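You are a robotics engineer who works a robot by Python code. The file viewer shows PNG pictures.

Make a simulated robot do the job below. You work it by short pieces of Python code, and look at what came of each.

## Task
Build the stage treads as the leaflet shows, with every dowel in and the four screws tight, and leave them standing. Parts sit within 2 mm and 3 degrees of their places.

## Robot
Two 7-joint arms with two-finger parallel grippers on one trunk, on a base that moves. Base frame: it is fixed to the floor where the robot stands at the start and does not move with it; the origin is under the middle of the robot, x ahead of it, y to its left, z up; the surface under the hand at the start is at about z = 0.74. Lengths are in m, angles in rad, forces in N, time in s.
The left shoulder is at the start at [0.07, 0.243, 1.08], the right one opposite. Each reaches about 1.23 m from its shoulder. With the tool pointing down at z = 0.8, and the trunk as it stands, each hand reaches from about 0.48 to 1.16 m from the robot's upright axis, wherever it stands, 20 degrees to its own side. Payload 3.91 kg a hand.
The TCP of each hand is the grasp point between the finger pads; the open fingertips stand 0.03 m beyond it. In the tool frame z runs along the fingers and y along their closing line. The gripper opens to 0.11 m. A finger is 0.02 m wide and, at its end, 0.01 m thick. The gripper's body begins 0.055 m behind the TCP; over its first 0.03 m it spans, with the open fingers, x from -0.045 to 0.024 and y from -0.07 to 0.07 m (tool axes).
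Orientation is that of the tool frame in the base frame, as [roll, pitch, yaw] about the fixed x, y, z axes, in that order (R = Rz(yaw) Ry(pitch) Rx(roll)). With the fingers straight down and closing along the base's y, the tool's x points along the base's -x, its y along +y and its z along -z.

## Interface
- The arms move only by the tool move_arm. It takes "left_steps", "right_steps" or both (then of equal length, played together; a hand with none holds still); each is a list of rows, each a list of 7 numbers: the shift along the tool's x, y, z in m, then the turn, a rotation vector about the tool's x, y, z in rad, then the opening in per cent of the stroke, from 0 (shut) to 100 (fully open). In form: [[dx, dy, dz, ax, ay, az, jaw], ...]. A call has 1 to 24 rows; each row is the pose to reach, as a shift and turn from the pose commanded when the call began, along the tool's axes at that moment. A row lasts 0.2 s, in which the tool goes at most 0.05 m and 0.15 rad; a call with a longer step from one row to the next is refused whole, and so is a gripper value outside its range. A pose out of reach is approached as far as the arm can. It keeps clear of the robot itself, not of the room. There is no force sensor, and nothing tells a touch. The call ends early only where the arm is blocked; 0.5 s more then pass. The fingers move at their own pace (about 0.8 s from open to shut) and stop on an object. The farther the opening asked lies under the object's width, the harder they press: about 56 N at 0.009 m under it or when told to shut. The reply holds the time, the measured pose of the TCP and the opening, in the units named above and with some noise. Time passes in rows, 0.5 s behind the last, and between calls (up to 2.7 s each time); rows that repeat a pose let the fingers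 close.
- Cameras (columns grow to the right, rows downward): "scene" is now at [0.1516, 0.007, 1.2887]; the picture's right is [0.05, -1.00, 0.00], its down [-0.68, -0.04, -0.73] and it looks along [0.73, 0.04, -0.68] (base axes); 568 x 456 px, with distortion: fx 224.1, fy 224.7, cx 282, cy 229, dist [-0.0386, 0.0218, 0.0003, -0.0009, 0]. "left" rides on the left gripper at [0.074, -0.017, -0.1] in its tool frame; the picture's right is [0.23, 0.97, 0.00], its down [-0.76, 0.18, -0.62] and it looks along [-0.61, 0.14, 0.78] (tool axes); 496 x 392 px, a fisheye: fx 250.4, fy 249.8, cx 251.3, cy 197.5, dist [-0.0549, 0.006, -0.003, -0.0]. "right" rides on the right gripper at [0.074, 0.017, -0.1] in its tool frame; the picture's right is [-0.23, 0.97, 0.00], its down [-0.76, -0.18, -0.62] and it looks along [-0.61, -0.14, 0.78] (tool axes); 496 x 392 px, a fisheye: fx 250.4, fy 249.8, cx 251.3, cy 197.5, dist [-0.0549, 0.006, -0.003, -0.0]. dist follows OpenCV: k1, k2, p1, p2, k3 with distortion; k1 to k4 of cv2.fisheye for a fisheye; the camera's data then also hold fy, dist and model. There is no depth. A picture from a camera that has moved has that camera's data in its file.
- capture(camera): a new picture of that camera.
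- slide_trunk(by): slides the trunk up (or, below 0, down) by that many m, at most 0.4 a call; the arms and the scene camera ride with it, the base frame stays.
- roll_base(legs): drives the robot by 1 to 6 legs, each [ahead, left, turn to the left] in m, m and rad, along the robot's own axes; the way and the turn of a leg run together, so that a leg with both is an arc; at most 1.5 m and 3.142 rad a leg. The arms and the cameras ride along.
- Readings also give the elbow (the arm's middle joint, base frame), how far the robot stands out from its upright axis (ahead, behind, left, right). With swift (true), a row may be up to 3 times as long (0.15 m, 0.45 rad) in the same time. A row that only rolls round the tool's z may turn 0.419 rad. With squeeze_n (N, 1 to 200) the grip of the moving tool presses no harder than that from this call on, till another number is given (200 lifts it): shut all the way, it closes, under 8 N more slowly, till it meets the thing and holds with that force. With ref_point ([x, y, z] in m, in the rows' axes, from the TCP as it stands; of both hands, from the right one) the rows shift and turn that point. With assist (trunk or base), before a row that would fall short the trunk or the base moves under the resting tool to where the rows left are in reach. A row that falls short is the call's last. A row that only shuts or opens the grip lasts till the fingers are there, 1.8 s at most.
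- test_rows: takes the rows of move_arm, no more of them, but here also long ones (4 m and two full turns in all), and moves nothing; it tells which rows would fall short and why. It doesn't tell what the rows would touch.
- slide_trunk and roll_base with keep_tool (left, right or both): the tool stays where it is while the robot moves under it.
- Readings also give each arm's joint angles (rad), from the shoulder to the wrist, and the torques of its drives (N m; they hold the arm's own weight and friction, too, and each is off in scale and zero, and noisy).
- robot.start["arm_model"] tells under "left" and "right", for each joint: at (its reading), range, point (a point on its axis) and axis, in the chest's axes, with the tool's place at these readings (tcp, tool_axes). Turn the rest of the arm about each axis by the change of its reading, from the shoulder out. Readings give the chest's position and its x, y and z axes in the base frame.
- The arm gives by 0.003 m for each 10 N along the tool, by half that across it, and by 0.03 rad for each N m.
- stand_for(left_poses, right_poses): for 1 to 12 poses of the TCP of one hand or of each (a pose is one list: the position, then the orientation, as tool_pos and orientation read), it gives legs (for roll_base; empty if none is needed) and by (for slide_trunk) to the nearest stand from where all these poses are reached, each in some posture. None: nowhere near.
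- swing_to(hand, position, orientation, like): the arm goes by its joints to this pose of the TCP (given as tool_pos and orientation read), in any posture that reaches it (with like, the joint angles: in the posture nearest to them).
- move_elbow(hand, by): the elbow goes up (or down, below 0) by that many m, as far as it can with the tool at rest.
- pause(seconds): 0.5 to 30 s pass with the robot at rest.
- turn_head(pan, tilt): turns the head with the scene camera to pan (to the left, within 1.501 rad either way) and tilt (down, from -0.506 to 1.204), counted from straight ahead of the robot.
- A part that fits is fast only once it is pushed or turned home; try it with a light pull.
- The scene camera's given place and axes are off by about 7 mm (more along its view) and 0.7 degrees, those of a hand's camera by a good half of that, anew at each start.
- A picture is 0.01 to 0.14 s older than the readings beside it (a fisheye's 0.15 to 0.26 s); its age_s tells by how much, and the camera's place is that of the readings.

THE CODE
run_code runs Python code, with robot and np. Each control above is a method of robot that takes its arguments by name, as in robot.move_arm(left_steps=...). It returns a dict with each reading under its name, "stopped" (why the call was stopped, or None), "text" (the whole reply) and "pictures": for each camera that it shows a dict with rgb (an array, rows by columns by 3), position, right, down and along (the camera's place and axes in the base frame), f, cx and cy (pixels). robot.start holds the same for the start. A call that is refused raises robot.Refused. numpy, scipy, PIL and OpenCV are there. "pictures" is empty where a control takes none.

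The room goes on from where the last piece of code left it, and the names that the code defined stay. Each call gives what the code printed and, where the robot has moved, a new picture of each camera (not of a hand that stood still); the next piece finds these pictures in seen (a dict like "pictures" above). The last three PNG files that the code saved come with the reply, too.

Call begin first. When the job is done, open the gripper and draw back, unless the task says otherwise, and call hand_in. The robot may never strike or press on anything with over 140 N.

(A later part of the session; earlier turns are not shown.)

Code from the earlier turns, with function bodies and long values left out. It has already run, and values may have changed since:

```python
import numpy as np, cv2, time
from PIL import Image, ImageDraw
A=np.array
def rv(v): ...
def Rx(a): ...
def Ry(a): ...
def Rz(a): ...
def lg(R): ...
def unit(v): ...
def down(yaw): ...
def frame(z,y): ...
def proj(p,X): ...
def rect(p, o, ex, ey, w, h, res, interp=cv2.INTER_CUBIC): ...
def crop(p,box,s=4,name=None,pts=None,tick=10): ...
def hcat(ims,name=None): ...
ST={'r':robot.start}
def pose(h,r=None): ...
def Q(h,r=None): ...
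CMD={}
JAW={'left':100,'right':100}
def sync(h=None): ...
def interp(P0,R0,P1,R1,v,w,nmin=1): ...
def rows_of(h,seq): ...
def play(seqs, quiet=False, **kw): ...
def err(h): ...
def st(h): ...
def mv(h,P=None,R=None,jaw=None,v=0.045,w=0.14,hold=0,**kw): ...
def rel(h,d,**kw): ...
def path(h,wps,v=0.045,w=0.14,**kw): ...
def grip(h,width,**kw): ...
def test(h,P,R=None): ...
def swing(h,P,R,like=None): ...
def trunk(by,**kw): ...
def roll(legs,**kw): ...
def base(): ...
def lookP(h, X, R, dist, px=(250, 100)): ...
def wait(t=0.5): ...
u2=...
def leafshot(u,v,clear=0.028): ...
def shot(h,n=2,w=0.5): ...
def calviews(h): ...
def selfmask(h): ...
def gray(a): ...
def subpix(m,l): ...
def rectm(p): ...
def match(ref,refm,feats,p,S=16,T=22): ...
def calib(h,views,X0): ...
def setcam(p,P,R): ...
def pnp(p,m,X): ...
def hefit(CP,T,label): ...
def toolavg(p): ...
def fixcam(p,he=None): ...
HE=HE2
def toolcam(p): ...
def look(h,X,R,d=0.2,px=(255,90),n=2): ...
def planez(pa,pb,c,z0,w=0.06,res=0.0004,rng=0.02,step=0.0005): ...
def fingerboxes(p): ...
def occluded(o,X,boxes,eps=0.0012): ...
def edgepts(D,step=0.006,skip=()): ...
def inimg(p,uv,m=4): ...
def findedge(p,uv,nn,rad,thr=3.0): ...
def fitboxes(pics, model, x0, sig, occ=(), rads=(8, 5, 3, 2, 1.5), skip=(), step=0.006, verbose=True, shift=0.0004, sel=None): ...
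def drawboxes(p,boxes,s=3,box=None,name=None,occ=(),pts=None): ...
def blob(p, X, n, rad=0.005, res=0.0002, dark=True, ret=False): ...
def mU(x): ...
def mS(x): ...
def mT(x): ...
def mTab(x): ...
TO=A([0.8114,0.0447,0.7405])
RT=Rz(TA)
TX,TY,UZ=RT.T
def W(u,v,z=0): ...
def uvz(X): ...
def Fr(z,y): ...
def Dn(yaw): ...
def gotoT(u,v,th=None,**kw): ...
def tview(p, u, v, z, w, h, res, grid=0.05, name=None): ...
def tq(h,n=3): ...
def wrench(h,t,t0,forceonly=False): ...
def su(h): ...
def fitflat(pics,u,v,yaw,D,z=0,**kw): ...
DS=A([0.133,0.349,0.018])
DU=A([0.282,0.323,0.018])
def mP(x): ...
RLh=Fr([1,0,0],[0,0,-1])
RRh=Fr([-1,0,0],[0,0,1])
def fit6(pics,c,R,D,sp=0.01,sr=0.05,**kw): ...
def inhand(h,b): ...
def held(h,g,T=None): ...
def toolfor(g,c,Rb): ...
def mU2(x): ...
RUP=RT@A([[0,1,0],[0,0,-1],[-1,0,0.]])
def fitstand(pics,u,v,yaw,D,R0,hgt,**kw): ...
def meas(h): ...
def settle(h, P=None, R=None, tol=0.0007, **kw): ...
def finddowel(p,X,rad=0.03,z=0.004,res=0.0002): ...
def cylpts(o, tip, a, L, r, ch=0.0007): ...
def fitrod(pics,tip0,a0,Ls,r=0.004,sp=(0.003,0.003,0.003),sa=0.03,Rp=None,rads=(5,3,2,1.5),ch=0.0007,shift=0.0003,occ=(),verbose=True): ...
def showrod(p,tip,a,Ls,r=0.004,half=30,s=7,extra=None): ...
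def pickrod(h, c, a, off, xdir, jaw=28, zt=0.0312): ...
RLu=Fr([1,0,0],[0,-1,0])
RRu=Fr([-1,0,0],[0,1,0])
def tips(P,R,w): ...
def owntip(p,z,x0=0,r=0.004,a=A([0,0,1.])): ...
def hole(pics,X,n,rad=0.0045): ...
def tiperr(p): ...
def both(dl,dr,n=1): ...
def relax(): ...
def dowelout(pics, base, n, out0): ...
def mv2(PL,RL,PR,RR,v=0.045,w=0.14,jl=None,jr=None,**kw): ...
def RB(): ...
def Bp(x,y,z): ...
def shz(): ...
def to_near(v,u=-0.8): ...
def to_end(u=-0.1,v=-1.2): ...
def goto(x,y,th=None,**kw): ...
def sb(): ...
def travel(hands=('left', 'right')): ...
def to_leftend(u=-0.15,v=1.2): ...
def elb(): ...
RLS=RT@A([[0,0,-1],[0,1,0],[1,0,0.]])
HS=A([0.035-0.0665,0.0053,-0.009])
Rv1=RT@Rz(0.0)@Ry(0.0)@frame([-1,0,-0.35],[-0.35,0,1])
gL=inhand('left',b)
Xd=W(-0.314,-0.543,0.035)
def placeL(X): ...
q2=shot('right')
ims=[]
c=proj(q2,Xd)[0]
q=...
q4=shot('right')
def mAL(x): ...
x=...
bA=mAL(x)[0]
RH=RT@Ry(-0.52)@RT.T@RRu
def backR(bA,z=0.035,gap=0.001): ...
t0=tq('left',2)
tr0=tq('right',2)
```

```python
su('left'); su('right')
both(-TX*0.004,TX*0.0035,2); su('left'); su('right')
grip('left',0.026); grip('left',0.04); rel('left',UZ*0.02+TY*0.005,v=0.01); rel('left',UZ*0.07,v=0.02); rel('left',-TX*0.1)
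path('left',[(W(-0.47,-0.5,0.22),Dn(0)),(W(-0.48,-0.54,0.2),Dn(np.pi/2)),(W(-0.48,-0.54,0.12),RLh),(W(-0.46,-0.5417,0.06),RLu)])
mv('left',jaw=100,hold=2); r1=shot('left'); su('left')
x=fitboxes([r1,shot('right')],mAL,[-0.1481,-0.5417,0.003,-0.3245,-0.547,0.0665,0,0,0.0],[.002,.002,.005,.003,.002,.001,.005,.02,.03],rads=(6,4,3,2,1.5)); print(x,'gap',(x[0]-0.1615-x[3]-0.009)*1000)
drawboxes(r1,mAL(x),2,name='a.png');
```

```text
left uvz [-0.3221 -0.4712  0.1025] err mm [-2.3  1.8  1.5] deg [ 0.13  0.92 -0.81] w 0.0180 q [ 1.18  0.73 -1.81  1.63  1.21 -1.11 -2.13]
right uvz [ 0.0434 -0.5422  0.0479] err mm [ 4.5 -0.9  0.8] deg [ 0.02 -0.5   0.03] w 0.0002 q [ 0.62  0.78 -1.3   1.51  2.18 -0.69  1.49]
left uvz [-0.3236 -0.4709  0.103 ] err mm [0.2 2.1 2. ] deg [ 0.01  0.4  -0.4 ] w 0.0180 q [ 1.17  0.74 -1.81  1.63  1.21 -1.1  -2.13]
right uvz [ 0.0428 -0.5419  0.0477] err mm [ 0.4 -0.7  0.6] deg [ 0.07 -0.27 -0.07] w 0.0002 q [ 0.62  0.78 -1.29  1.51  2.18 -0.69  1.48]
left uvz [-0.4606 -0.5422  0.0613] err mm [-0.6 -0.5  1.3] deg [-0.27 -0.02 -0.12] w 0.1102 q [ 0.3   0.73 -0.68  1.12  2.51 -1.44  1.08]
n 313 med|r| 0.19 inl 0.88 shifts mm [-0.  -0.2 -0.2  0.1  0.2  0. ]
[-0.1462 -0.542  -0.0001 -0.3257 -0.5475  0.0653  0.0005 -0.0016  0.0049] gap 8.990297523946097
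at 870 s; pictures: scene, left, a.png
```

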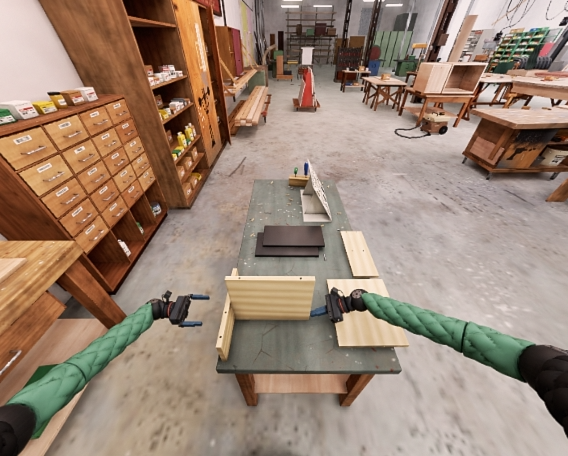

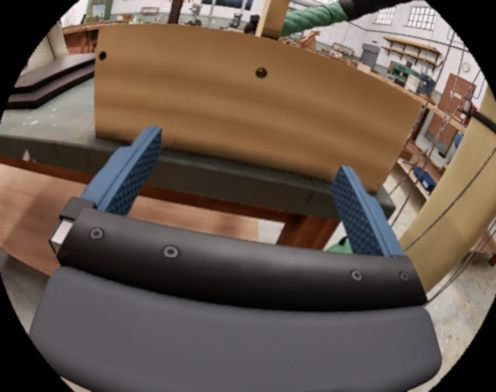

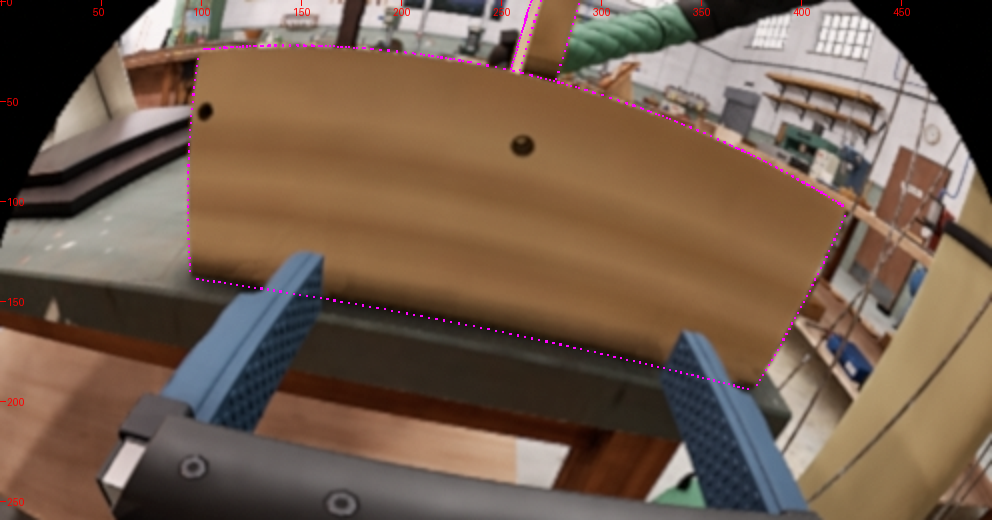

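```python
def squeeze(Fmax=45,step=0.002,n=16,ref=0.4015,hand='left'):
    t0=tq(hand,2); k=0
    for i in range(n):
        both(TX*step,-TX*step); t=tq(hand,1); ul=uvz(meas('left')[0])[0]; ur=uvz(meas('right')[0])[0]; F=wrench(hand,t,t0,True)[:3]
        print('gap %.1f F %.0f'%((ur-ul-ref)*1000,abs(F[0])),end=' | ')
        if abs(F[0])>Fmax: break
    print(); su('left'); su('right')
def unsqueeze(extra=0.0):
    wait(); el=(meas('left')[0]-CMD['left'][0])@TX; er=(meas('right')[0]-CMD['right'][0])@TX
    both(TX*(el-extra),TX*(er+extra),max(2,int(max(abs(el),abs(er))/0.005)))
mv('left',W(-0.39,-0.542,0.04),RLu,jaw=0,hold=3); settle('left',W(-0.371,-0.542,0.04)); rel('left',TX*0.005,v=0.002)
squeeze(48)
```

```text
gap 3.8 F 1 | gap 4.2 F 4 | gap 4.1 F 8 | gap 1.7 F 11 | gap 1.3 F 14 | gap 0.2 F 19 | gap -0.4 F 22 | gap 0.1 F 25 | gap -1.0 F 30 | gap -0.6 F 34 | gap -0.2 F 37 | gap -0.3 F 44 | gap -1.2 F 45 | gap -1.2 F 48 | 
left uvz [-0.363  -0.5415  0.041 ] err mm [-25.    0.5   1. ] deg [-0.03  0.03  0.17] w 0.0000 q [ 0.29  0.64 -0.7   1.16  2.46 -1.33  1.1 ]
right uvz [ 0.0381 -0.5406  0.0487] err mm [23.7  0.6  1.6] deg [ 0.1  -1.54 -0.23] w 0.0002 q [ 0.63  0.78 -1.3   1.51  2.15 -0.68  1.52]
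at 890 s; pictures: scene, right, left
```

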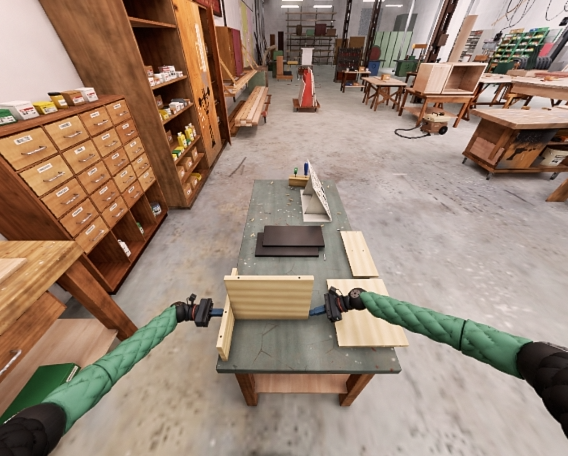

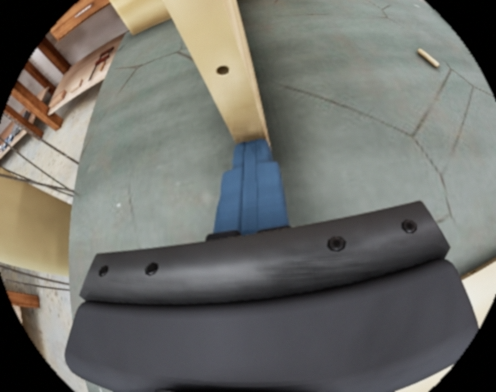

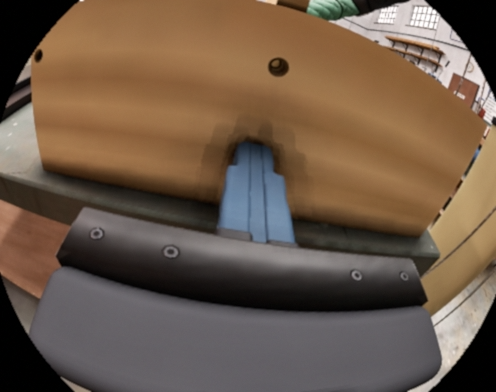

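```python
unsqueeze(0.001); both(-TX*0.02,TX*0.03+UZ*0.02,3)
P=W(-0.335,-0.542,0.098)-TX*0.15-RLu@HE['left'][0]; mv('left',P,RLu); s1=shot('left',4)
Xs=blob(s1,W(-0.333,-0.542,0.098),TX,0.006); print(uvz(Xs),uvz(s1['position']))
mv('right',W(0.15,-0.5,0.2),RRh); mv('right',W(0.13,-0.3,0.2),Dn(np.pi/2),jaw=100)
s2=look('right',W(0.13,-0.17,0.004),Dn(np.pi/2),0.16,(250,100),4); su('right')
hcat([Image.fromarray(rect(s1,Xs,-TY,-UZ,0.025,0.025,0.00006)),tview(s2,0.13,-0.17,0.004,0.05,0.08,0.00015,0.01)],'a.png');
```

```text
[-0.333  -0.5422  0.0981] [-0.4844 -0.5427  0.0984]
right uvz [ 0.1342 -0.1759  0.0909] err mm [ -1.3 -36.6  33.4] deg [-0.4  -0.26 -0.04] w 0.1096 q [ 1.1   0.18 -1.3   0.41  1.21 -1.22  0.22]
at 902 s; pictures: scene, right, left, a.png
```

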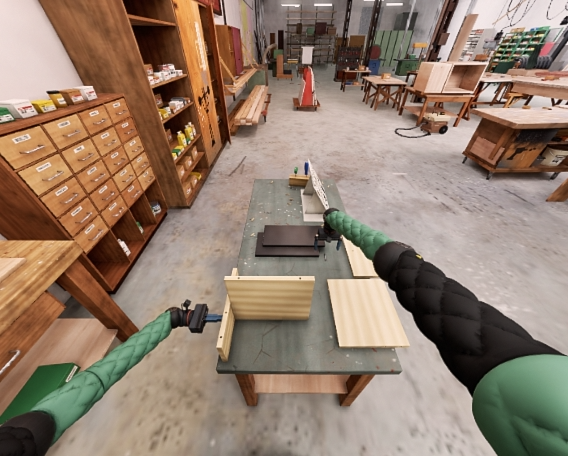

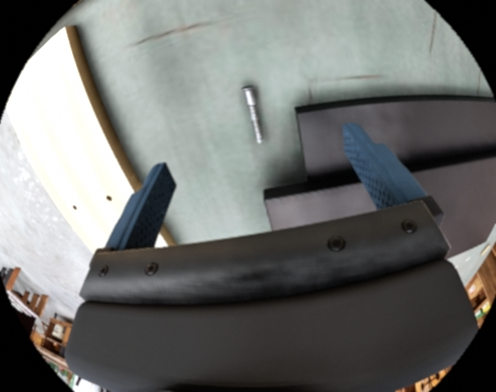

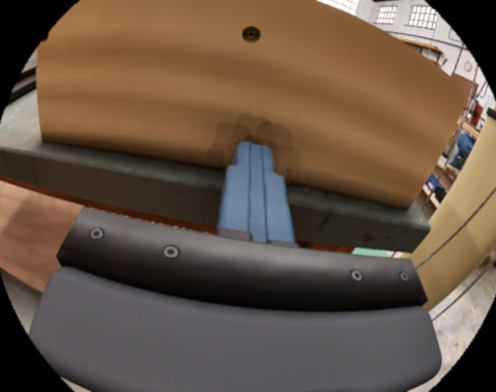

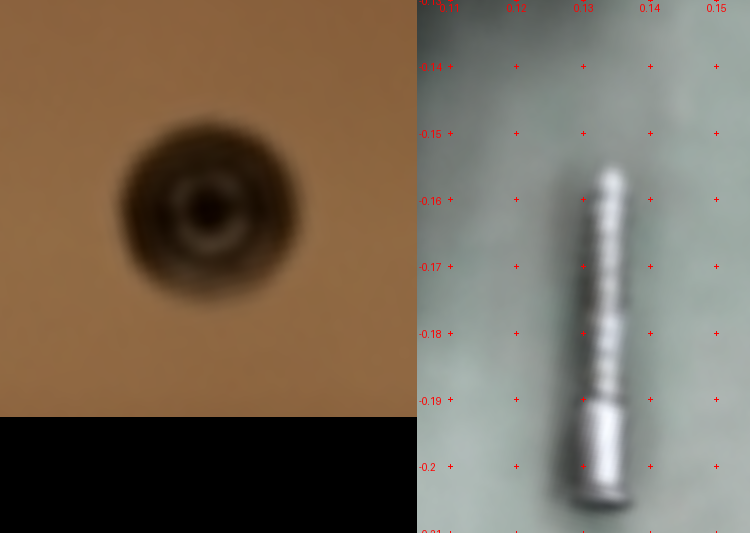

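```python
print(ST['r']['text'][-300:])
sync('right')
_play0=play
def play(seqs,**kw):
    r=_play0(seqs,**kw)
    if 'short' in r['text']:
        print('SHORT:',[l for l in r['text'].split('\n') if 'short' in l]); 
        for h in seqs: sync(h)
    return r
mv('right',W(0.13,-0.3,0.2)); mv('left',W(-0.45,-0.56,0.2))
trunk(1.25-shz(),keep_tool='both'); gotoT(-0.1,-1.12,keep_tool='both'); sb(); su('left'); su('right')
mv('right',None,Dn(np.pi)); mv('right',None,Dn(1.5*np.pi))
s3=look('right',W(0.133,-0.18,0.004),Dn(1.5*np.pi),0.17,(250,100),4); su('right')
hcat([tview(p,0.133,-0.18,0.004,0.04,0.07,0.00015,0.01) for p in (s2,s3)],'a.png');
```

```text
]
trunk travel left (down, up): [-0.897, 0.043]
robot x, y, heading: [0.7648, -1.1585, 1.621]
stands out: [1.081, 0.27, 0.653, 0.387]
chest position: [0.7612, -1.1445, 1.4504]
chest axes: [[-0.0459, 0.9989, -0.0097], [-0.9989, -0.0459, -0.0018], [-0.0023, 0.0096, 1.0]]
head pan, tilt: [0.002, 0.698]
base uv [-0.095 -1.118] th 1.569 shz 1.253
left uvz [-0.4484 -0.5589  0.2016] err mm [0. 0. 0.] deg [0. 0. 0.] w 0.0000 q [-0.01  1.18 -0.32  1.96  2.72 -1.1   1.41]
right uvz [ 0.1304 -0.3022  0.1997] err mm [0. 0. 0.] deg [0. 0. 0.] w 0.1096 q [ 1.2   0.77 -1.28  1.69  1.31 -1.63  0.88]
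right uvz [ 0.1274 -0.2083  0.0673] err mm [-0.8 -0.3  0.2] deg [ 0.   -0.21  0.33] w 0.1096 q [ 1.24  0.61 -1.5   1.32  1.33 -1.38 -2.43]
at 920 s; pictures: scene, right, left, a.png
```

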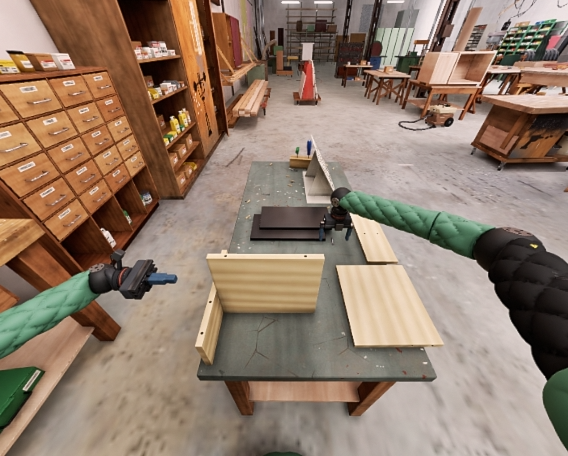

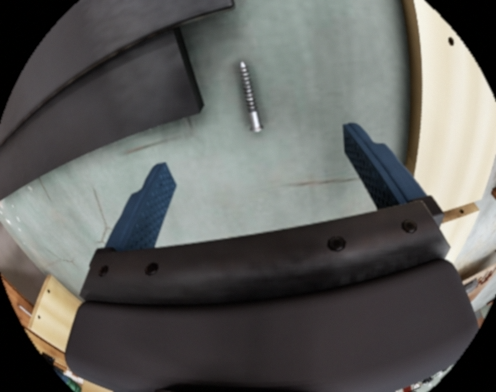

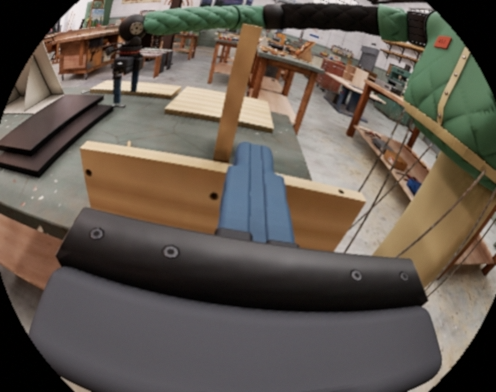

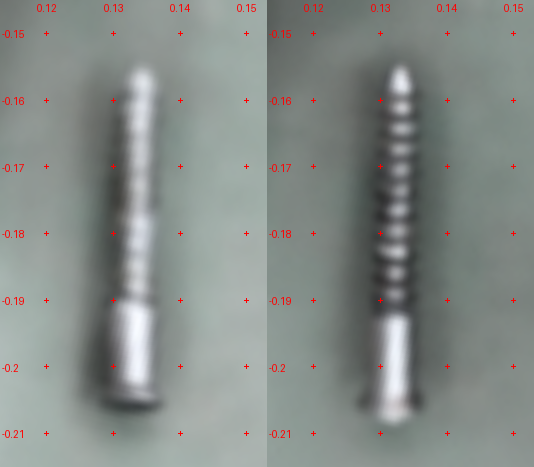

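```python
def play(seqs,**kw):
    r=_play0(seqs,**kw)
    for h in seqs:
        e=np.linalg.norm(pose(h)[0]-CMD[h][0])
        if e>0.012 and not PRESS[0]: print('WARNING',h,'off by %.0f mm'%(e*1000))
    return r
PRESS=[False]
def pickrod(h,c,a,off,xdir,jaw=28,zt=0.0298):
    a=A(a,float); a[2]=0; a=unit(a); a=a*np.sign(a@xdir); R=np.c_[a,np.cross(-UZ,a),-UZ]; P=c+a*off; P[2]=TO[2]+zt
    mv(h,P+UZ*0.05,R,jaw=jaw); settle(h,P+UZ*0.01,R); mv(h,P,R,v=0.005)
    grip(h,0); su(h); T=meas(h); g=(T[1].T@(c-T[0])); rel(h,UZ*0.02,v=0.01); rel(h,UZ*0.05); print('held',g,'w',ST['r'][h+'_gripper_width']); return g
hd,tp=W(0.132,-0.2055,0.005),W(0.1332,-0.155,0.003)
gH=pickrod('right',hd,tp-hd,0.035,TY)
mv('right',W(0.1,-0.35,0.2),Dn(np.pi)); mv('right',W(0.1,-0.68,0.2)); mv('right',W(-0.05,-0.68,0.2)); su('right')
```

```text
right uvz [ 0.1325 -0.1695  0.0311] err mm [-0.3  1.   1.3] deg [-0.05  0.15  0.08] w 0.0050 q [ 1.22  0.54 -1.5   1.14  1.34 -1.34 -2.5 ]
held [-0.036  -0.0001  0.0252] w 0.005
right uvz [-0.0523 -0.6748  0.2014] err mm [-2.3  5.2  1.4] deg [-0.09 -0.06 -0.14] w 0.0050 q [ 1.12  0.66 -1.44  2.44  1.22 -1.74  0.16]
at 933 s; pictures: scene, right, left
```

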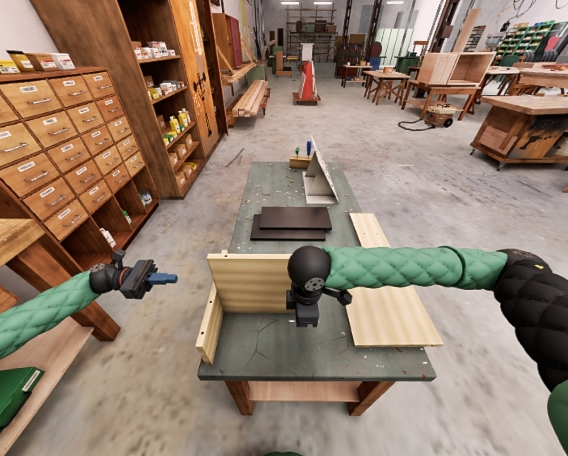

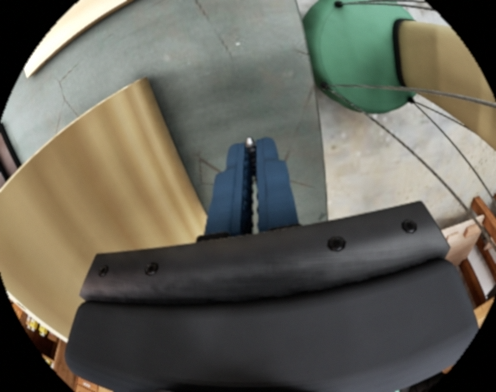

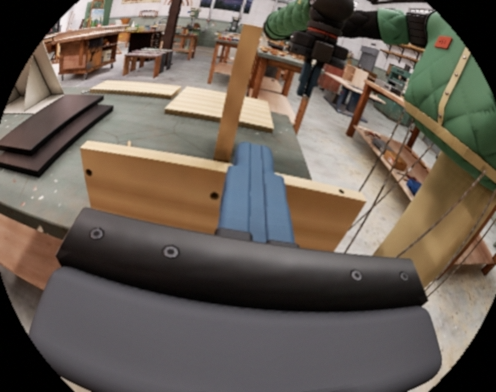

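```python
gotoT(-0.1,-1.21,keep_tool='both')
settle('right',W(-0.15,-0.68,0.236),Dn(np.pi))
P,R=meas('right'); hd=P+R@A([gH[0],0,gH[2]]); ax=unit(R@A([1,0,0.04])); print(uvz(hd),ax@RT)
RLs=frame(ax,RLu[:,1])
mv('left',W(-0.42,-0.68,0.215),RLs,jaw=40); settle('left',hd-ax*0.05); su('left')
t1=shot('left',3); t2=shot('right',3); c=proj(t1,hd)[0]
hcat([crop(t1,np.r_[c-35,c+35],7,pts=proj(t1,[hd,hd+ax*0.014,hd+ax*0.025])),crop(t2,(220,125,285,195),7,pts=proj(t2,[hd+ax*0.05,hd]))],'a.png');
```

```text
[-0.186  -0.6792  0.2113] [ 0.9991 -0.0011 -0.0413]
left uvz [-0.2351 -0.6787  0.2131] err mm [ 0.9  0.4 -0.2] deg [ 0.12  0.42 -0.1 ] w 0.0440 q [ 0.19  0.92 -0.55  2.19  2.24 -0.79  1.82]
at 944 s; pictures: scene, right, left, a.png
```

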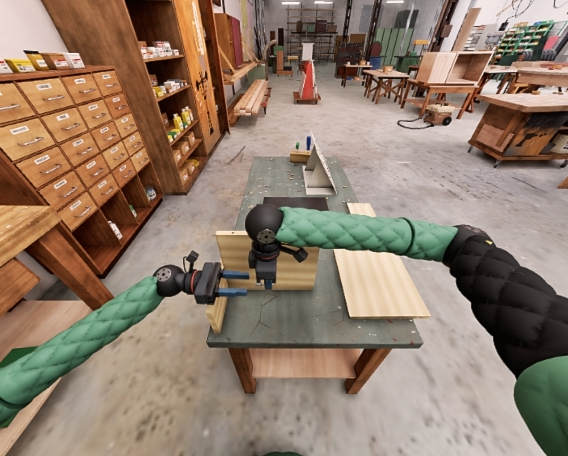

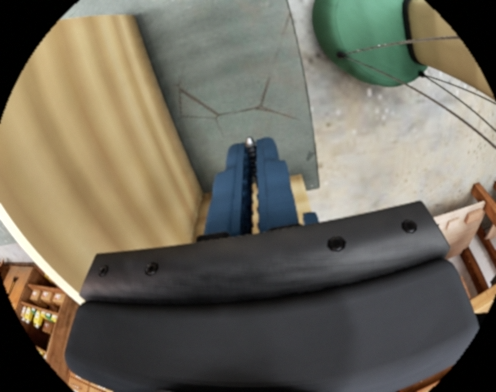

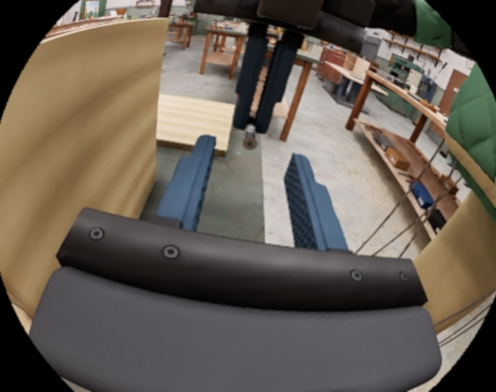

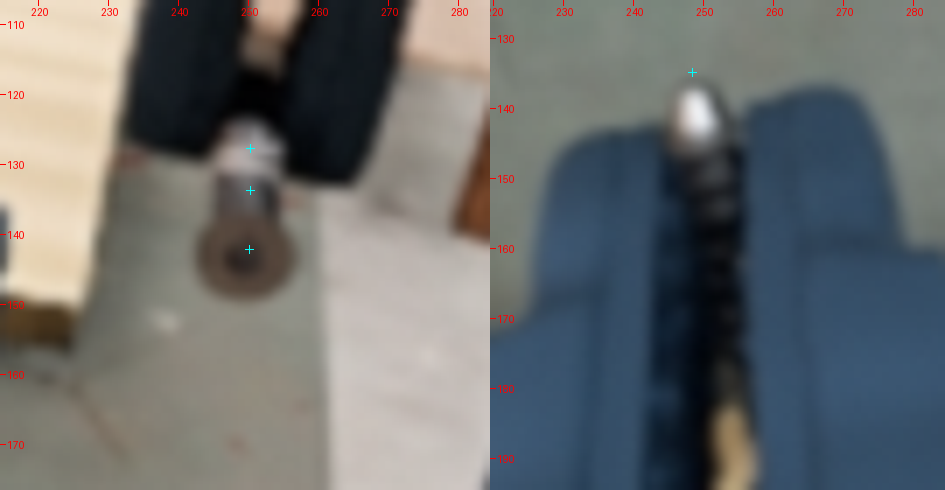

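```python
hd2=hd-UZ*0.0007
mv('left',hd2+ax*(0.021-0.03),v=0.006,jaw=30); su('left'); grip('left',0); su('left')
grip('right',0.04); su('left'); rel('right',TX*0.02+UZ*0.03,v=0.01); mv('right',W(-0.05,-0.70,0.28),jaw=100)
def sideview(obs,h,z=0.04,d=0.2):
    # obs camera looks at hand h's fingertips along that hand's closing line
    pass
t3=shot('left',3); P,R=t3['T']
Rv=RT@Rx(0.75)@down(np.pi/2); Pv=lookP('right',P+R@A([0,0,0.045]),Rv,0.2,(275,195)); print(uvz(Pv),test('right',Pv,Rv))
crop(t3,(220,115,285,185),7,'a.png',pts=proj(t3,[P+R@A([0,0,0.059])]));
```

```text
left uvz [-0.1964 -0.6799  0.2104] err mm [-1.4 -0.7 -0.5] deg [ 0.04  0.26 -0.39] w 0.0331 q [ 0.24  0.87 -0.62  2.2   2.15 -0.74  1.88]
left uvz [-0.1966 -0.6795  0.2104] err mm [-1.6 -0.3 -0.5] deg [-0.05  0.2  -0.34] w 0.0081 q [ 0.24  0.87 -0.62  2.2   2.15 -0.74  1.88]
left uvz [-0.1967 -0.6803  0.2107] err mm [-1.6 -1.1 -0.2] deg [-0.03  0.26 -0.51] w 0.0081 q [ 0.24  0.87 -0.62  2.2   2.15 -0.74  1.88]
[-0.1449 -0.756   0.2151] every row is in reach
at 950 s; pictures: scene, right, left, a.png
```

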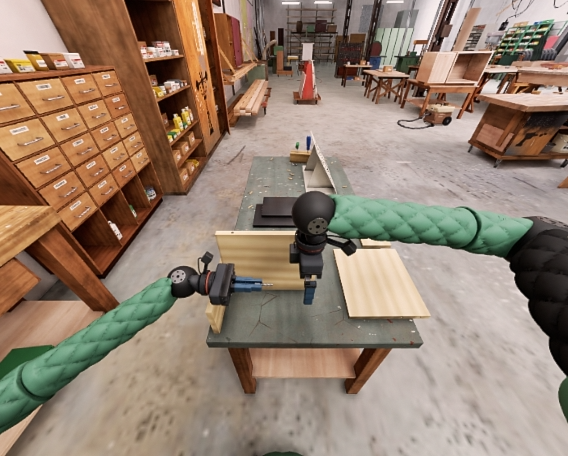

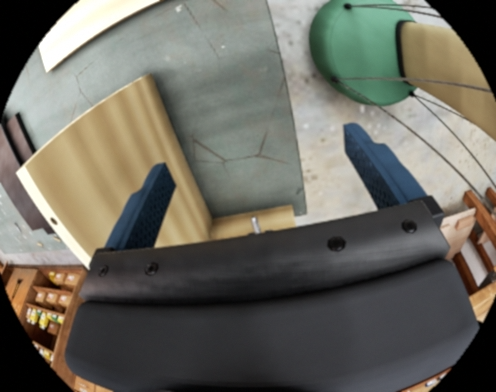

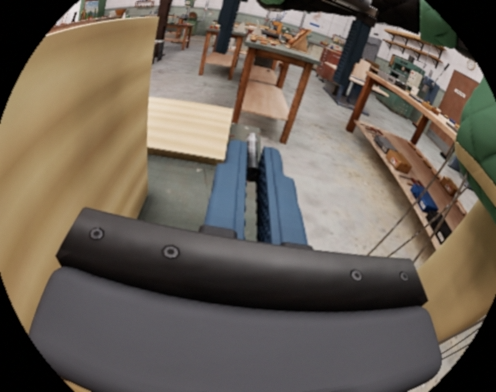

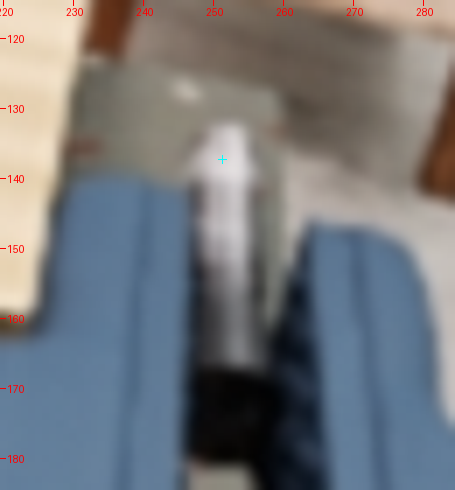

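```python
Pv=lookP('right',P+R@A([0,0,0.045]),Rv,0.21,(295,185))
mv('right',W(-0.03,-0.76,0.27),Dn(np.pi/2)); mv('right',Pv,Rv); t4=shot('right',3); t3=shot('left',3); P,R=t3['T']; print(unit(t4['position']-P-R[:,2]*0.045)@R)
def sideimg(p,T,z=0.045,w=0.06,h=0.03,res=0.0001):
    P,R=T; im=Image.fromarray(rect(p,P+R[:,2]*z,R[:,2],-R[:,0],w,h,res)); d=ImageDraw.Draw(im); nx,ny=im.size
    for k in range(-5,6):
        for j in range(-3,4):
            x=nx/2+k*0.005/res; y=ny/2+j*0.005/res; d.line([x-2,y,x+2,y],fill=(255,0,0)); d.line([x,y-2,x,y+2],fill=(255,0,0))
    return im
hcat([sideimg(t4,t3['T']),sideimg(t3,t3['T'],0.035,0.08)],'a.png')
print(proj(toolcam(t3),[[0,0,0.0095],[0,0,0.059],[0.002,0,0.059]]))
```

```text
WARNING right off by 72 mm
[0.5758 0.7613 0.2981]
[[251.1942 176.2908]
 [251.3179 137.3202]
 [251.9875 134.8355]]
at 955 s; pictures: scene, right, a.png
```

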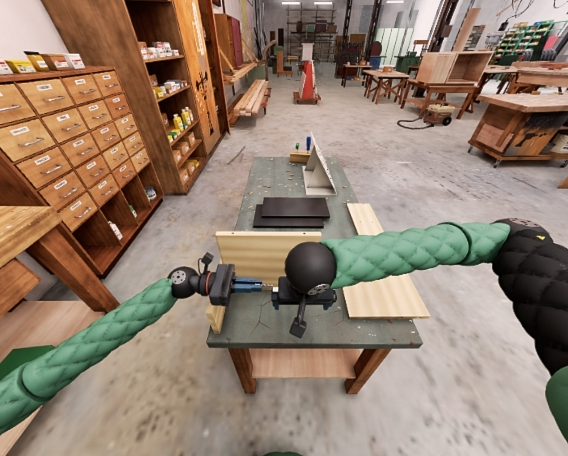

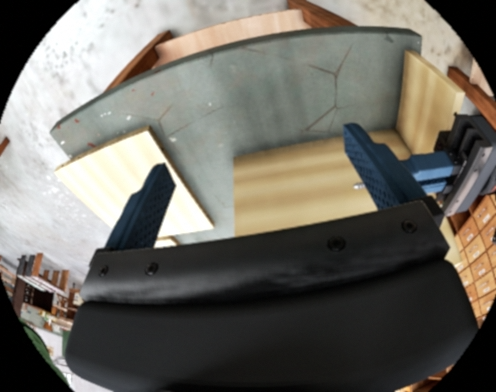

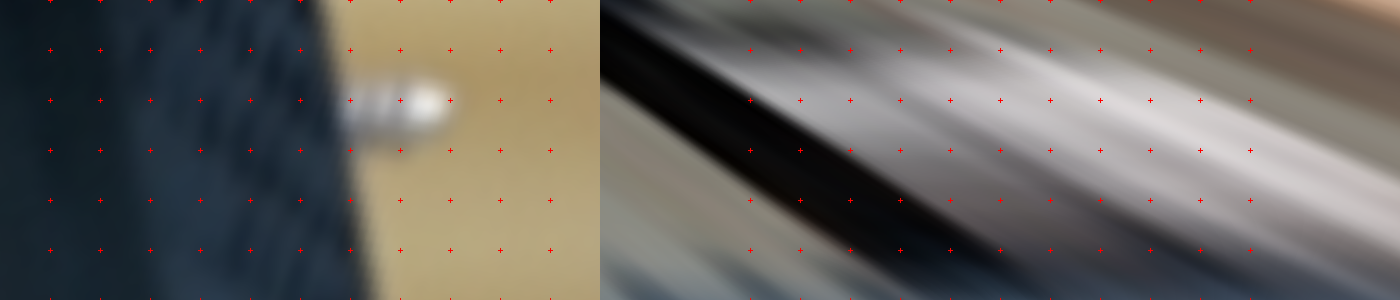

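```python
def play(seqs,**kw):
    r=_play0(seqs,**kw)
    if r['stopped']: raise RuntimeError('stopped')
    for h in seqs:
        e=np.linalg.norm(pose(h)[0]-CMD[h][0]); a=np.linalg.norm(lg(pose(h)[1]@CMD[h][1].T))
        if (e>0.014 or a>0.08) and not PRESS[0]:
            wait(); e=np.linalg.norm(pose(h)[0]-CMD[h][0]); a=np.linalg.norm(lg(pose(h)[1]@CMD[h][1].T))
            if e>0.014 or a>0.08:
                sync(h); raise RuntimeError('%s off by %.0f mm %.2f rad'%(h,e*1000,a))
    return r
sync('right'); su('right')
rel('right',TX*0.1+UZ*0.03); mv('right',W(0.15,-0.62,0.24),RRh,jaw=50); mv('right',W(0.12,-0.542,0.13),RH)
mv('left',W(-0.43,-0.68,0.21),RLu); mv('left',W(-0.43,-0.542,0.085))
settle('right',W(0.07,-0.542,0.11))
u1=shot('left'); u2=shot('right')
x=fitboxes([u1,u2],mAL,[-0.153,-0.5417,0.003,-0.3235,-0.547,0.0665,0,0,0.0],[.002,.002,.005,.002,.002,.001,.005,.02,.03],rads=(6,4,3,2,1.5)); print(x)
bA=mAL(x)[0]; hcat([drawboxes(u1,mAL(x),2),drawboxes(u2,mAL(x),2)],'a.png');
```

```text
right uvz [-0.0634 -0.7604  0.2539] err mm [0. 0. 0.] deg [0. 0. 0.] w 0.1099 q [ 1.29  0.62 -1.51  2.52  1.1  -1.77  1.85]
Traceback (most recent call last):
  File "code86", line 13, in <module>
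    rel('right',TX*0.1+UZ*0.03); mv('right',W(0.15,-0.62,0.24),RRh,jaw=50); mv('right',W(0.12,-0.542,0.13),RH)
    ~~~^^^^^^^^^^^^^^^^^^^^^^^^
  File "code86", line 10, in play
    sync(h); raise RuntimeError('%s off by %.0f mm %.2f rad'%(h,e*1000,a))
             ^^^^^^^^^^^^^^^^^^^^^^^^^^^^^^^^^^^^^^^^^^^^^^^^^^^^^^^^^^^^^
RuntimeError: right off by 102 mm 0.00 rad
at 956 s; pictures: scene
```

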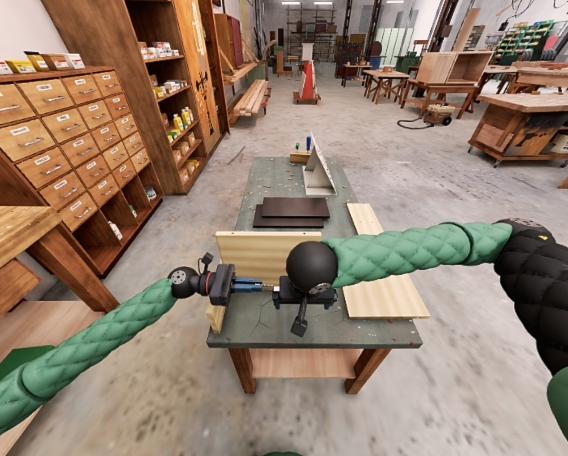

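```python
gotoT(-0.1,-1.28,keep_tool='both'); su('right'); su('left')
def pretest(seqs):
    n=max(len(s) for s in seqs.values())
    if n<2: return
    idx=sorted(set(np.linspace(0,n-1,min(n,12)).round().astype(int)))
    sub={h:[s[min(i,len(s)-1)] for i in idx] for h,s in seqs.items()}
    if max(np.linalg.norm(x[0]-CMD[h][0])+0.2*np.linalg.norm(lg(x[1]@CMD[h][1].T)) for h,s in sub.items() for x in s)<0.03: return
    if any(np.linalg.norm(lg(CMD[h][1].T@x[1]))>3.0 for h,s in sub.items() for x in s): return
    t=robot.test_rows(**{h+'_steps':rows_of(h,s) for h,s in sub.items()})['text']
    if 'short' in t: raise RuntimeError(t)
def play(seqs,**kw):
    pretest(seqs); r=_play0(seqs,**kw)
    if r['stopped']: raise RuntimeError('stopped')
    for h in seqs:
        e=np.linalg.norm(pose(h)[0]-CMD[h][0]); a=np.linalg.norm(lg(pose(h)[1]@CMD[h][1].T))
        if (e>0.014 or a>0.08) and not PRESS[0]:
            wait(); e=np.linalg.norm(pose(h)[0]-CMD[h][0]); a=np.linalg.norm(lg(pose(h)[1]@CMD[h][1].T))
            if e>0.014 or a>0.08:
                sync(h); raise RuntimeError('%s off by %.0f mm %.2f rad'%(h,e*1000,a))
    return r
t_=time.time()
rel('right',TX*0.1+UZ*0.03); mv('right',W(0.15,-0.62,0.24),RRh,jaw=50); mv('right',W(0.12,-0.542,0.13),RH)
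mv('left',W(-0.43,-0.68,0.21),RLu); mv('left',W(-0.43,-0.542,0.085))
settle('right',W(0.07,-0.542,0.11)); print(time.time()-t_)
u1=shot('left'); u2=shot('right')
x=fitboxes([u1,u2],mAL,[-0.153,-0.5417,0.003,-0.3235,-0.547,0.0665,0,0,0.0],[.002,.002,.005,.002,.002,.001,.005,.02,.03],rads=(6,4,3,2,1.5)); print(x)
bA=mAL(x)[0]; hcat([drawboxes(u1,mAL(x),2),drawboxes(u2,mAL(x),2)],'a.png');
```

```text
right uvz [-0.0614 -0.7593  0.2544] err mm [0. 0. 0.] deg [0. 0. 0.] w 0.1099 q [ 1.32  0.65 -1.48  2.4   1.13 -1.71  1.71]
left uvz [-0.1969 -0.679   0.2107] err mm [0. 0. 0.] deg [0. 0. 0.] w 0.0081 q [ 0.34  0.8  -0.63  2.06  2.17 -0.82  1.88]
18.329094648361206
n 409 med|r| 0.17 inl 0.80 shifts mm [-0.1 -0.2 -0.2  0.1  0.2 -0. ]
[-0.1506 -0.5415  0.0028 -0.3257 -0.5479  0.0654 -0.0029  0.0095  0.017 ]
at 975 s; pictures: scene, right, left, a.png
```

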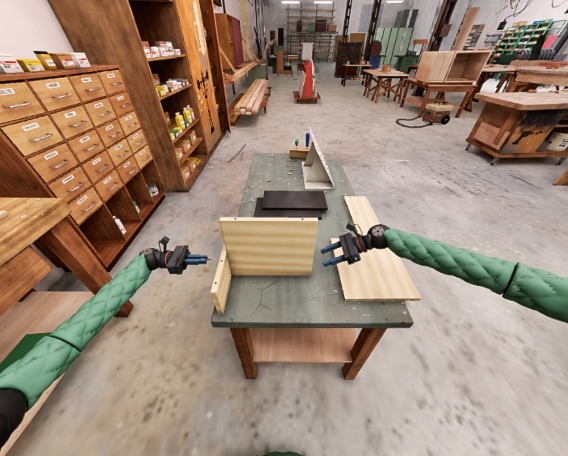

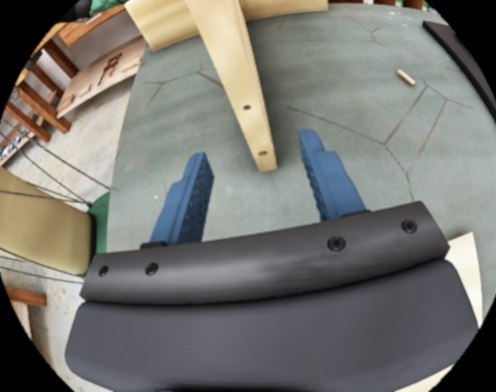

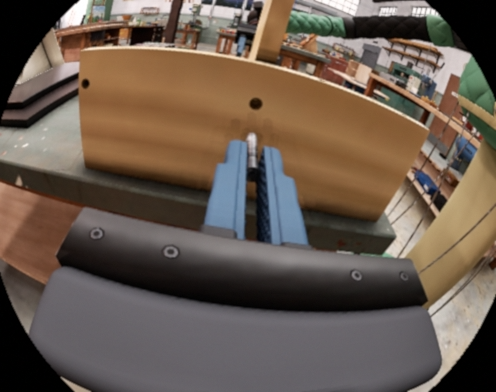

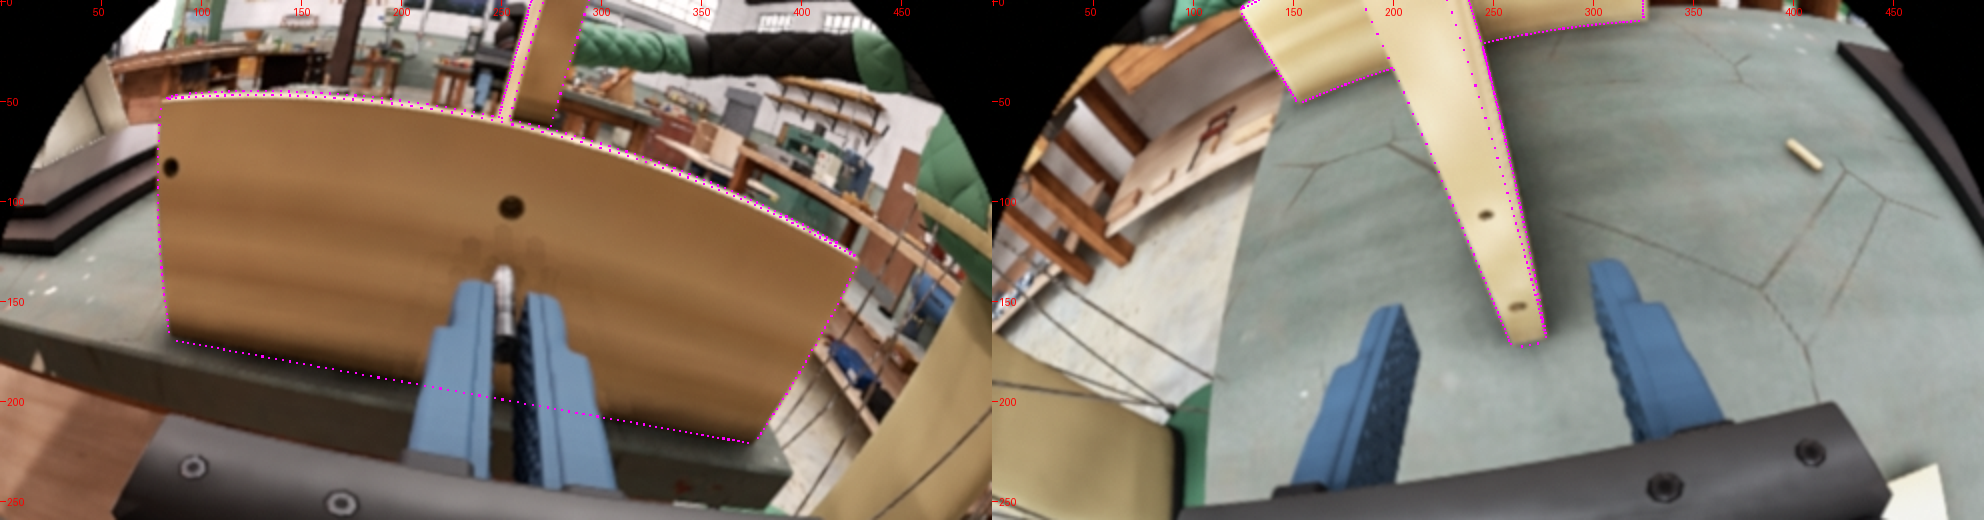

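```python
RH2=RT@Ry(-0.25)@RT.T@RRu
mv('right',W(0.05,-0.5411,0.095),RH2,jaw=35); settle('right',W(0.045,-0.5411,0.09)); mv('right',W(-0.008,-0.5411,0.085),v=0.01); grip('right',0); su('right')
u1=shot('left'); Xs=blob(u1,W(-0.334,-0.5422,0.098),TX,0.006); print(uvz(Xs))
Xs=W(-0.334,uvz(Xs)[1],0.098)
gT=A([0.002,0,0.06]); Ri=Rz(0.005)@RLu@Ry(-0.015)
settle('left',Xs-TX*0.008-Ri@gT,Ri,tol=0.0005); u3=shot('left'); su('left')
t0=tq('left',2); ims=[crop(u3,(225,105,280,185),5)]
for i in range(12):
    rel('left',Ri@unit([0.015,0,1])*(0.004 if i<6 else 0.002)); t=tq('left',1); p=shot('left',1,0); P,R=p['T']; F=wrench('left',t,t0,True)[:3]
    print(i,((P+R@gT-Xs)@RT*1000).round(1),F.round(1),'r %.4f'%uvz(pose('right')[0])[0])
    if i in (1,4): ims.append(crop(p,(225,105,280,185),5))
    if F[0]<-10: break
ims.append(crop(p,(225,105,280,185),5)); hcat(ims,'a.png');
```

```text
right uvz [-0.0077 -0.5413  0.0853] err mm [ 0.3 -0.2  0.3] deg [-0.09  0.01  0.03] w 0.0177 q [ 0.81  0.81 -1.22  1.66  2.44 -0.75  1.57]
[-0.334  -0.5424  0.097 ]
left uvz [-0.4036 -0.5431  0.0965] err mm [-1.5 -0.4 -0.4] deg [ 0.37 -0.09  0.17] w 0.0081 q [ 0.37  0.77 -0.48  1.5   2.4  -1.28  1.53]
0 [-5.4 -0.5  0. ] [ 0.6 -1.   1.4] r -0.0077
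1 [-0.3  0.6  0.3] [-0.7 -0.8 -1.5] r -0.0077
2 [ 2.9 -0.9 -0.4] [-0.7 -0.1 -0.6] r -0.0077
3 [6.8 0.7 0.3] [-0.8 -1.5 -0.4] r -0.0077
4 [10.6  0.1  0.6] [ 0.3 -2.3 -0.3] r -0.0077
5 [14.3  0.2  0.4] [-1.2 -3.7  1. ] r -0.0077
6 [16.8  0.8  0.3] [ 0.7 -0.6  0.7] r -0.0077
7 [18.5  0.8  1.2] [-0.8 -0.8  0.1] r -0.0078
8 [21.2 -0.2  0.6] [-1.3 -2.4 -0.8] r -0.0078
9 [21.5 -0.2 -0.5] [-2.8 -1.  -2.8] r -0.0077
10 [22.2  0.1  0.3] [-5.1 -2.7  0.1] r -0.0074
11 [23.2  1.1  0.9] [-11.8   0.3  -0.4] r -0.0060
at 999 s; pictures: scene, right, left, a.png
```

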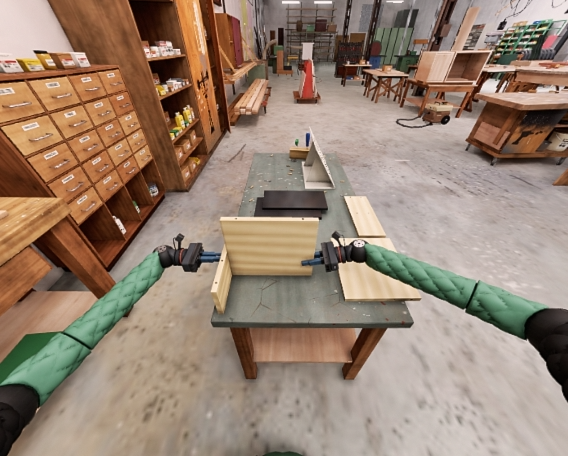

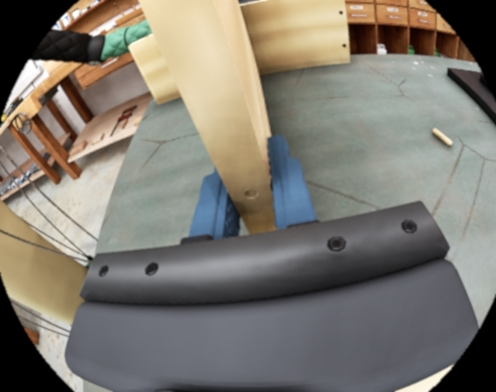

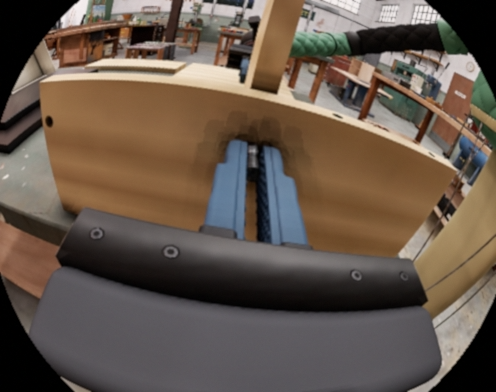

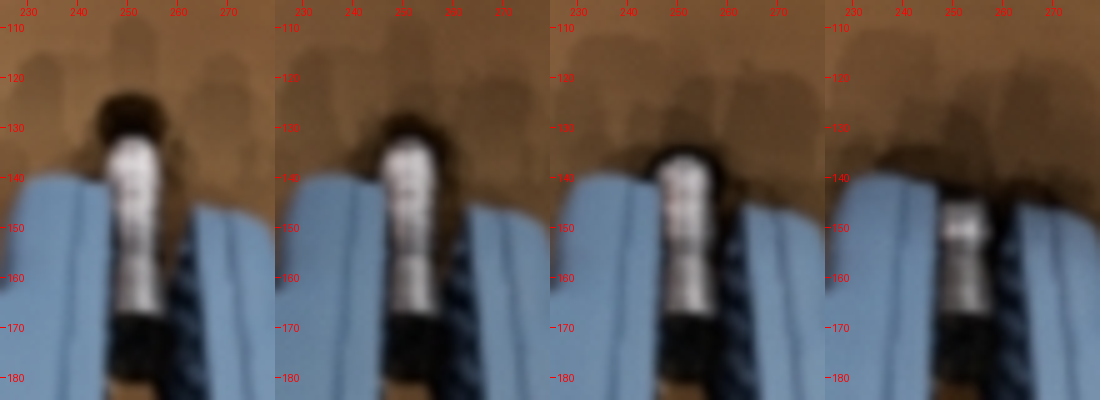

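```python
def turnseq(h,g,a,ang,feed,step=0.145):
    # g: point on the turning axis in tool axes; a: axis (world)
    P0,R0=CMD[h]; C=P0+R0@g; n=max(1,int(np.ceil(abs(ang)/step))); s=[]
    for k in range(1,n+1):
        R=rv(a*ang*k/n)@R0; s.append((C+a*feed*k/n-R@g,R,JAW[h]))
    return s
aS=Rz(0.005)@TX; gS_=A([0.0015,0,0.02])
for i in range(4):
    play({'left':turnseq('left',gS_,aS,1.05,0.0005)}); t=tq('left',1); P,R=meas('left')
    print(i,((P+R@gT-Xs)@RT*1000).round(1),'r %.4f'%uvz(meas('right')[0])[0],t,Q('left').round(2),ST['r']['left_gripper_width'],err('left')[1]@RT)
```

```text
0 [24.6 -0.3 -0.4] r -0.0057 [34.08 17.4  10.39 19.92  0.72  0.46  0.28] [ 0.3   0.61 -0.3   1.53  2.21 -1.33  0.6 ] 0.0082 [-0.0129 -0.1196 -0.1032]
1 [25.3  1.2  0.2] r -0.0056 [32.84 16.65  6.39 19.33  0.63  0.53  0.12] [ 0.27  0.49 -0.15  1.53  2.08 -1.44 -0.38] 0.0081 [ 0.1651 -0.0469  0.023 ]
2 [26.6  0.4  2. ] r -0.0053 [32.34 13.9   2.62 21.29  0.65  0.15  0.13] [ 0.26  0.39 -0.03  1.53  1.97 -1.55 -1.37] 0.0082 [-0.1206  0.156   0.2039]
3 [27.3  1.2  0.5] r -0.0053 [35.44 12.59  1.92 20.34  0.95  0.84  0.  ] [ 0.27  0.3   0.07  1.52  1.87 -1.66 -2.4 ] 0.0074 [0.0768 0.0812 0.1782]
at 1009 s; pictures: scene, left
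```

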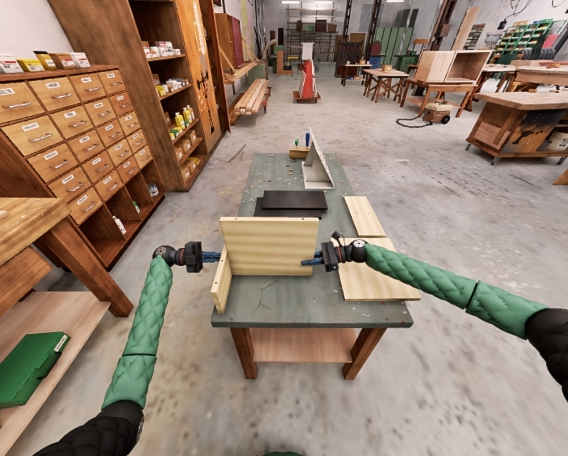

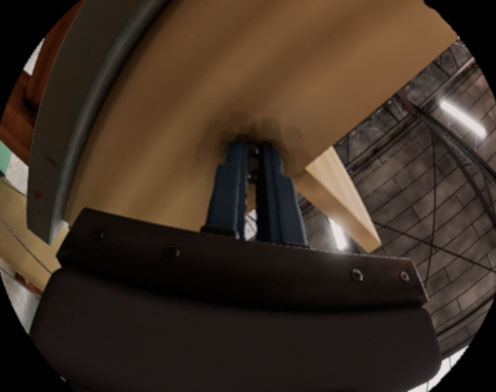

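```python
elb(); su('left')
for i in range(4):
    rel('left',-TX*0.002); t=tq('left',1); P,R=meas('left'); print(((P+R@gT-Xs)@RT*1000).round(1),'r %.4f'%uvz(meas('right')[0])[0],(err('left')[0]@RT).round(1),t)
    if (err('left')[0]@TX)>3: break
```

```text
elbows [-0.51 -1.04  0.02] [ 0.51 -0.91  0.24] [0.82, 0.27, 0.501, 0.706]
left uvz [-0.3671 -0.542   0.0986] err mm [-3.1  1.5 -0.1] deg [0.08 0.08 0.18] w 0.0074 q [ 0.27  0.3   0.07  1.52  1.87 -1.66 -2.4 ]
[27.5  1.5  0.6] r -0.0053 [-1.1  1.6 -0.3] [33.8  13.12  3.53 20.24  0.67  0.57  0.29]
[26.8  0.8  0.9] r -0.0057 [0.5 1.6 0. ] [33.65 15.9   7.37 19.81  0.77  0.27 -0.2 ]
[26.4  0.7  1. ] r -0.0059 [2.3 1.1 0.1] [33.44 15.7   8.7  19.88  1.11  0.58  0.24]
[25.1  1.3  1.6] r -0.0067 [2.7 2.1 1.3] [35.29 18.42  8.9  18.73  0.84  0.73  0.2 ]
at 1012 s; pictures: scene
```

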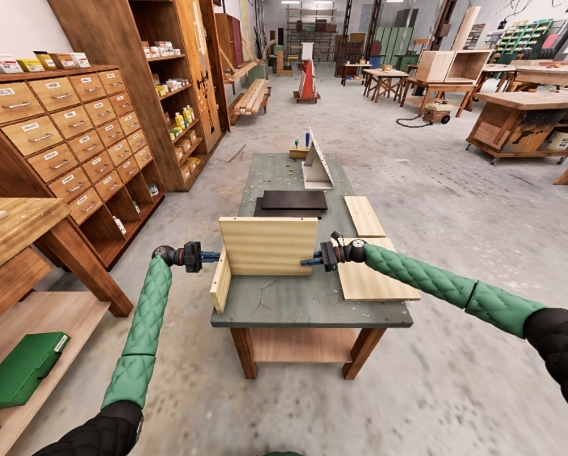

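```python
rel('left',TX*0.002); grip('left',0.03); rel('left',-TX*0.05,v=0.01)
play({'left':turnseq('left',np.zeros(3),CMD['left'][1][:,2],-4.2,0,0.4)}); su('left'); elb()
mv('left',W(-0.42,-0.49,0.07),RLu,jaw=100); v1=shot('left',3); mv('left',W(-0.42,-0.59,0.07)); v2=shot('left',3)
hcat([crop(p,np.r_[proj(p,Xs-TX*0.012)[0]-30,proj(p,Xs-TX*0.012)[0]+30],8,pts=proj(p,[Xs-TX*s for s in (0,0.01,0.02,0.03)])) for p in (v1,v2)],'a.png');
```

```text
left uvz [-0.4221 -0.5431  0.0993] err mm [-2.1  0.5  0.6] deg [ 0.2  -0.16  0.18] w 0.0304 q [ 0.38  0.8  -0.52  1.47  2.47 -1.3   1.49]
elbows [-0.72 -1.04  0.16] [ 0.51 -0.91  0.24] [0.795, 0.27, 0.712, 0.704]
at 1021 s; pictures: scene, left, a.png
```

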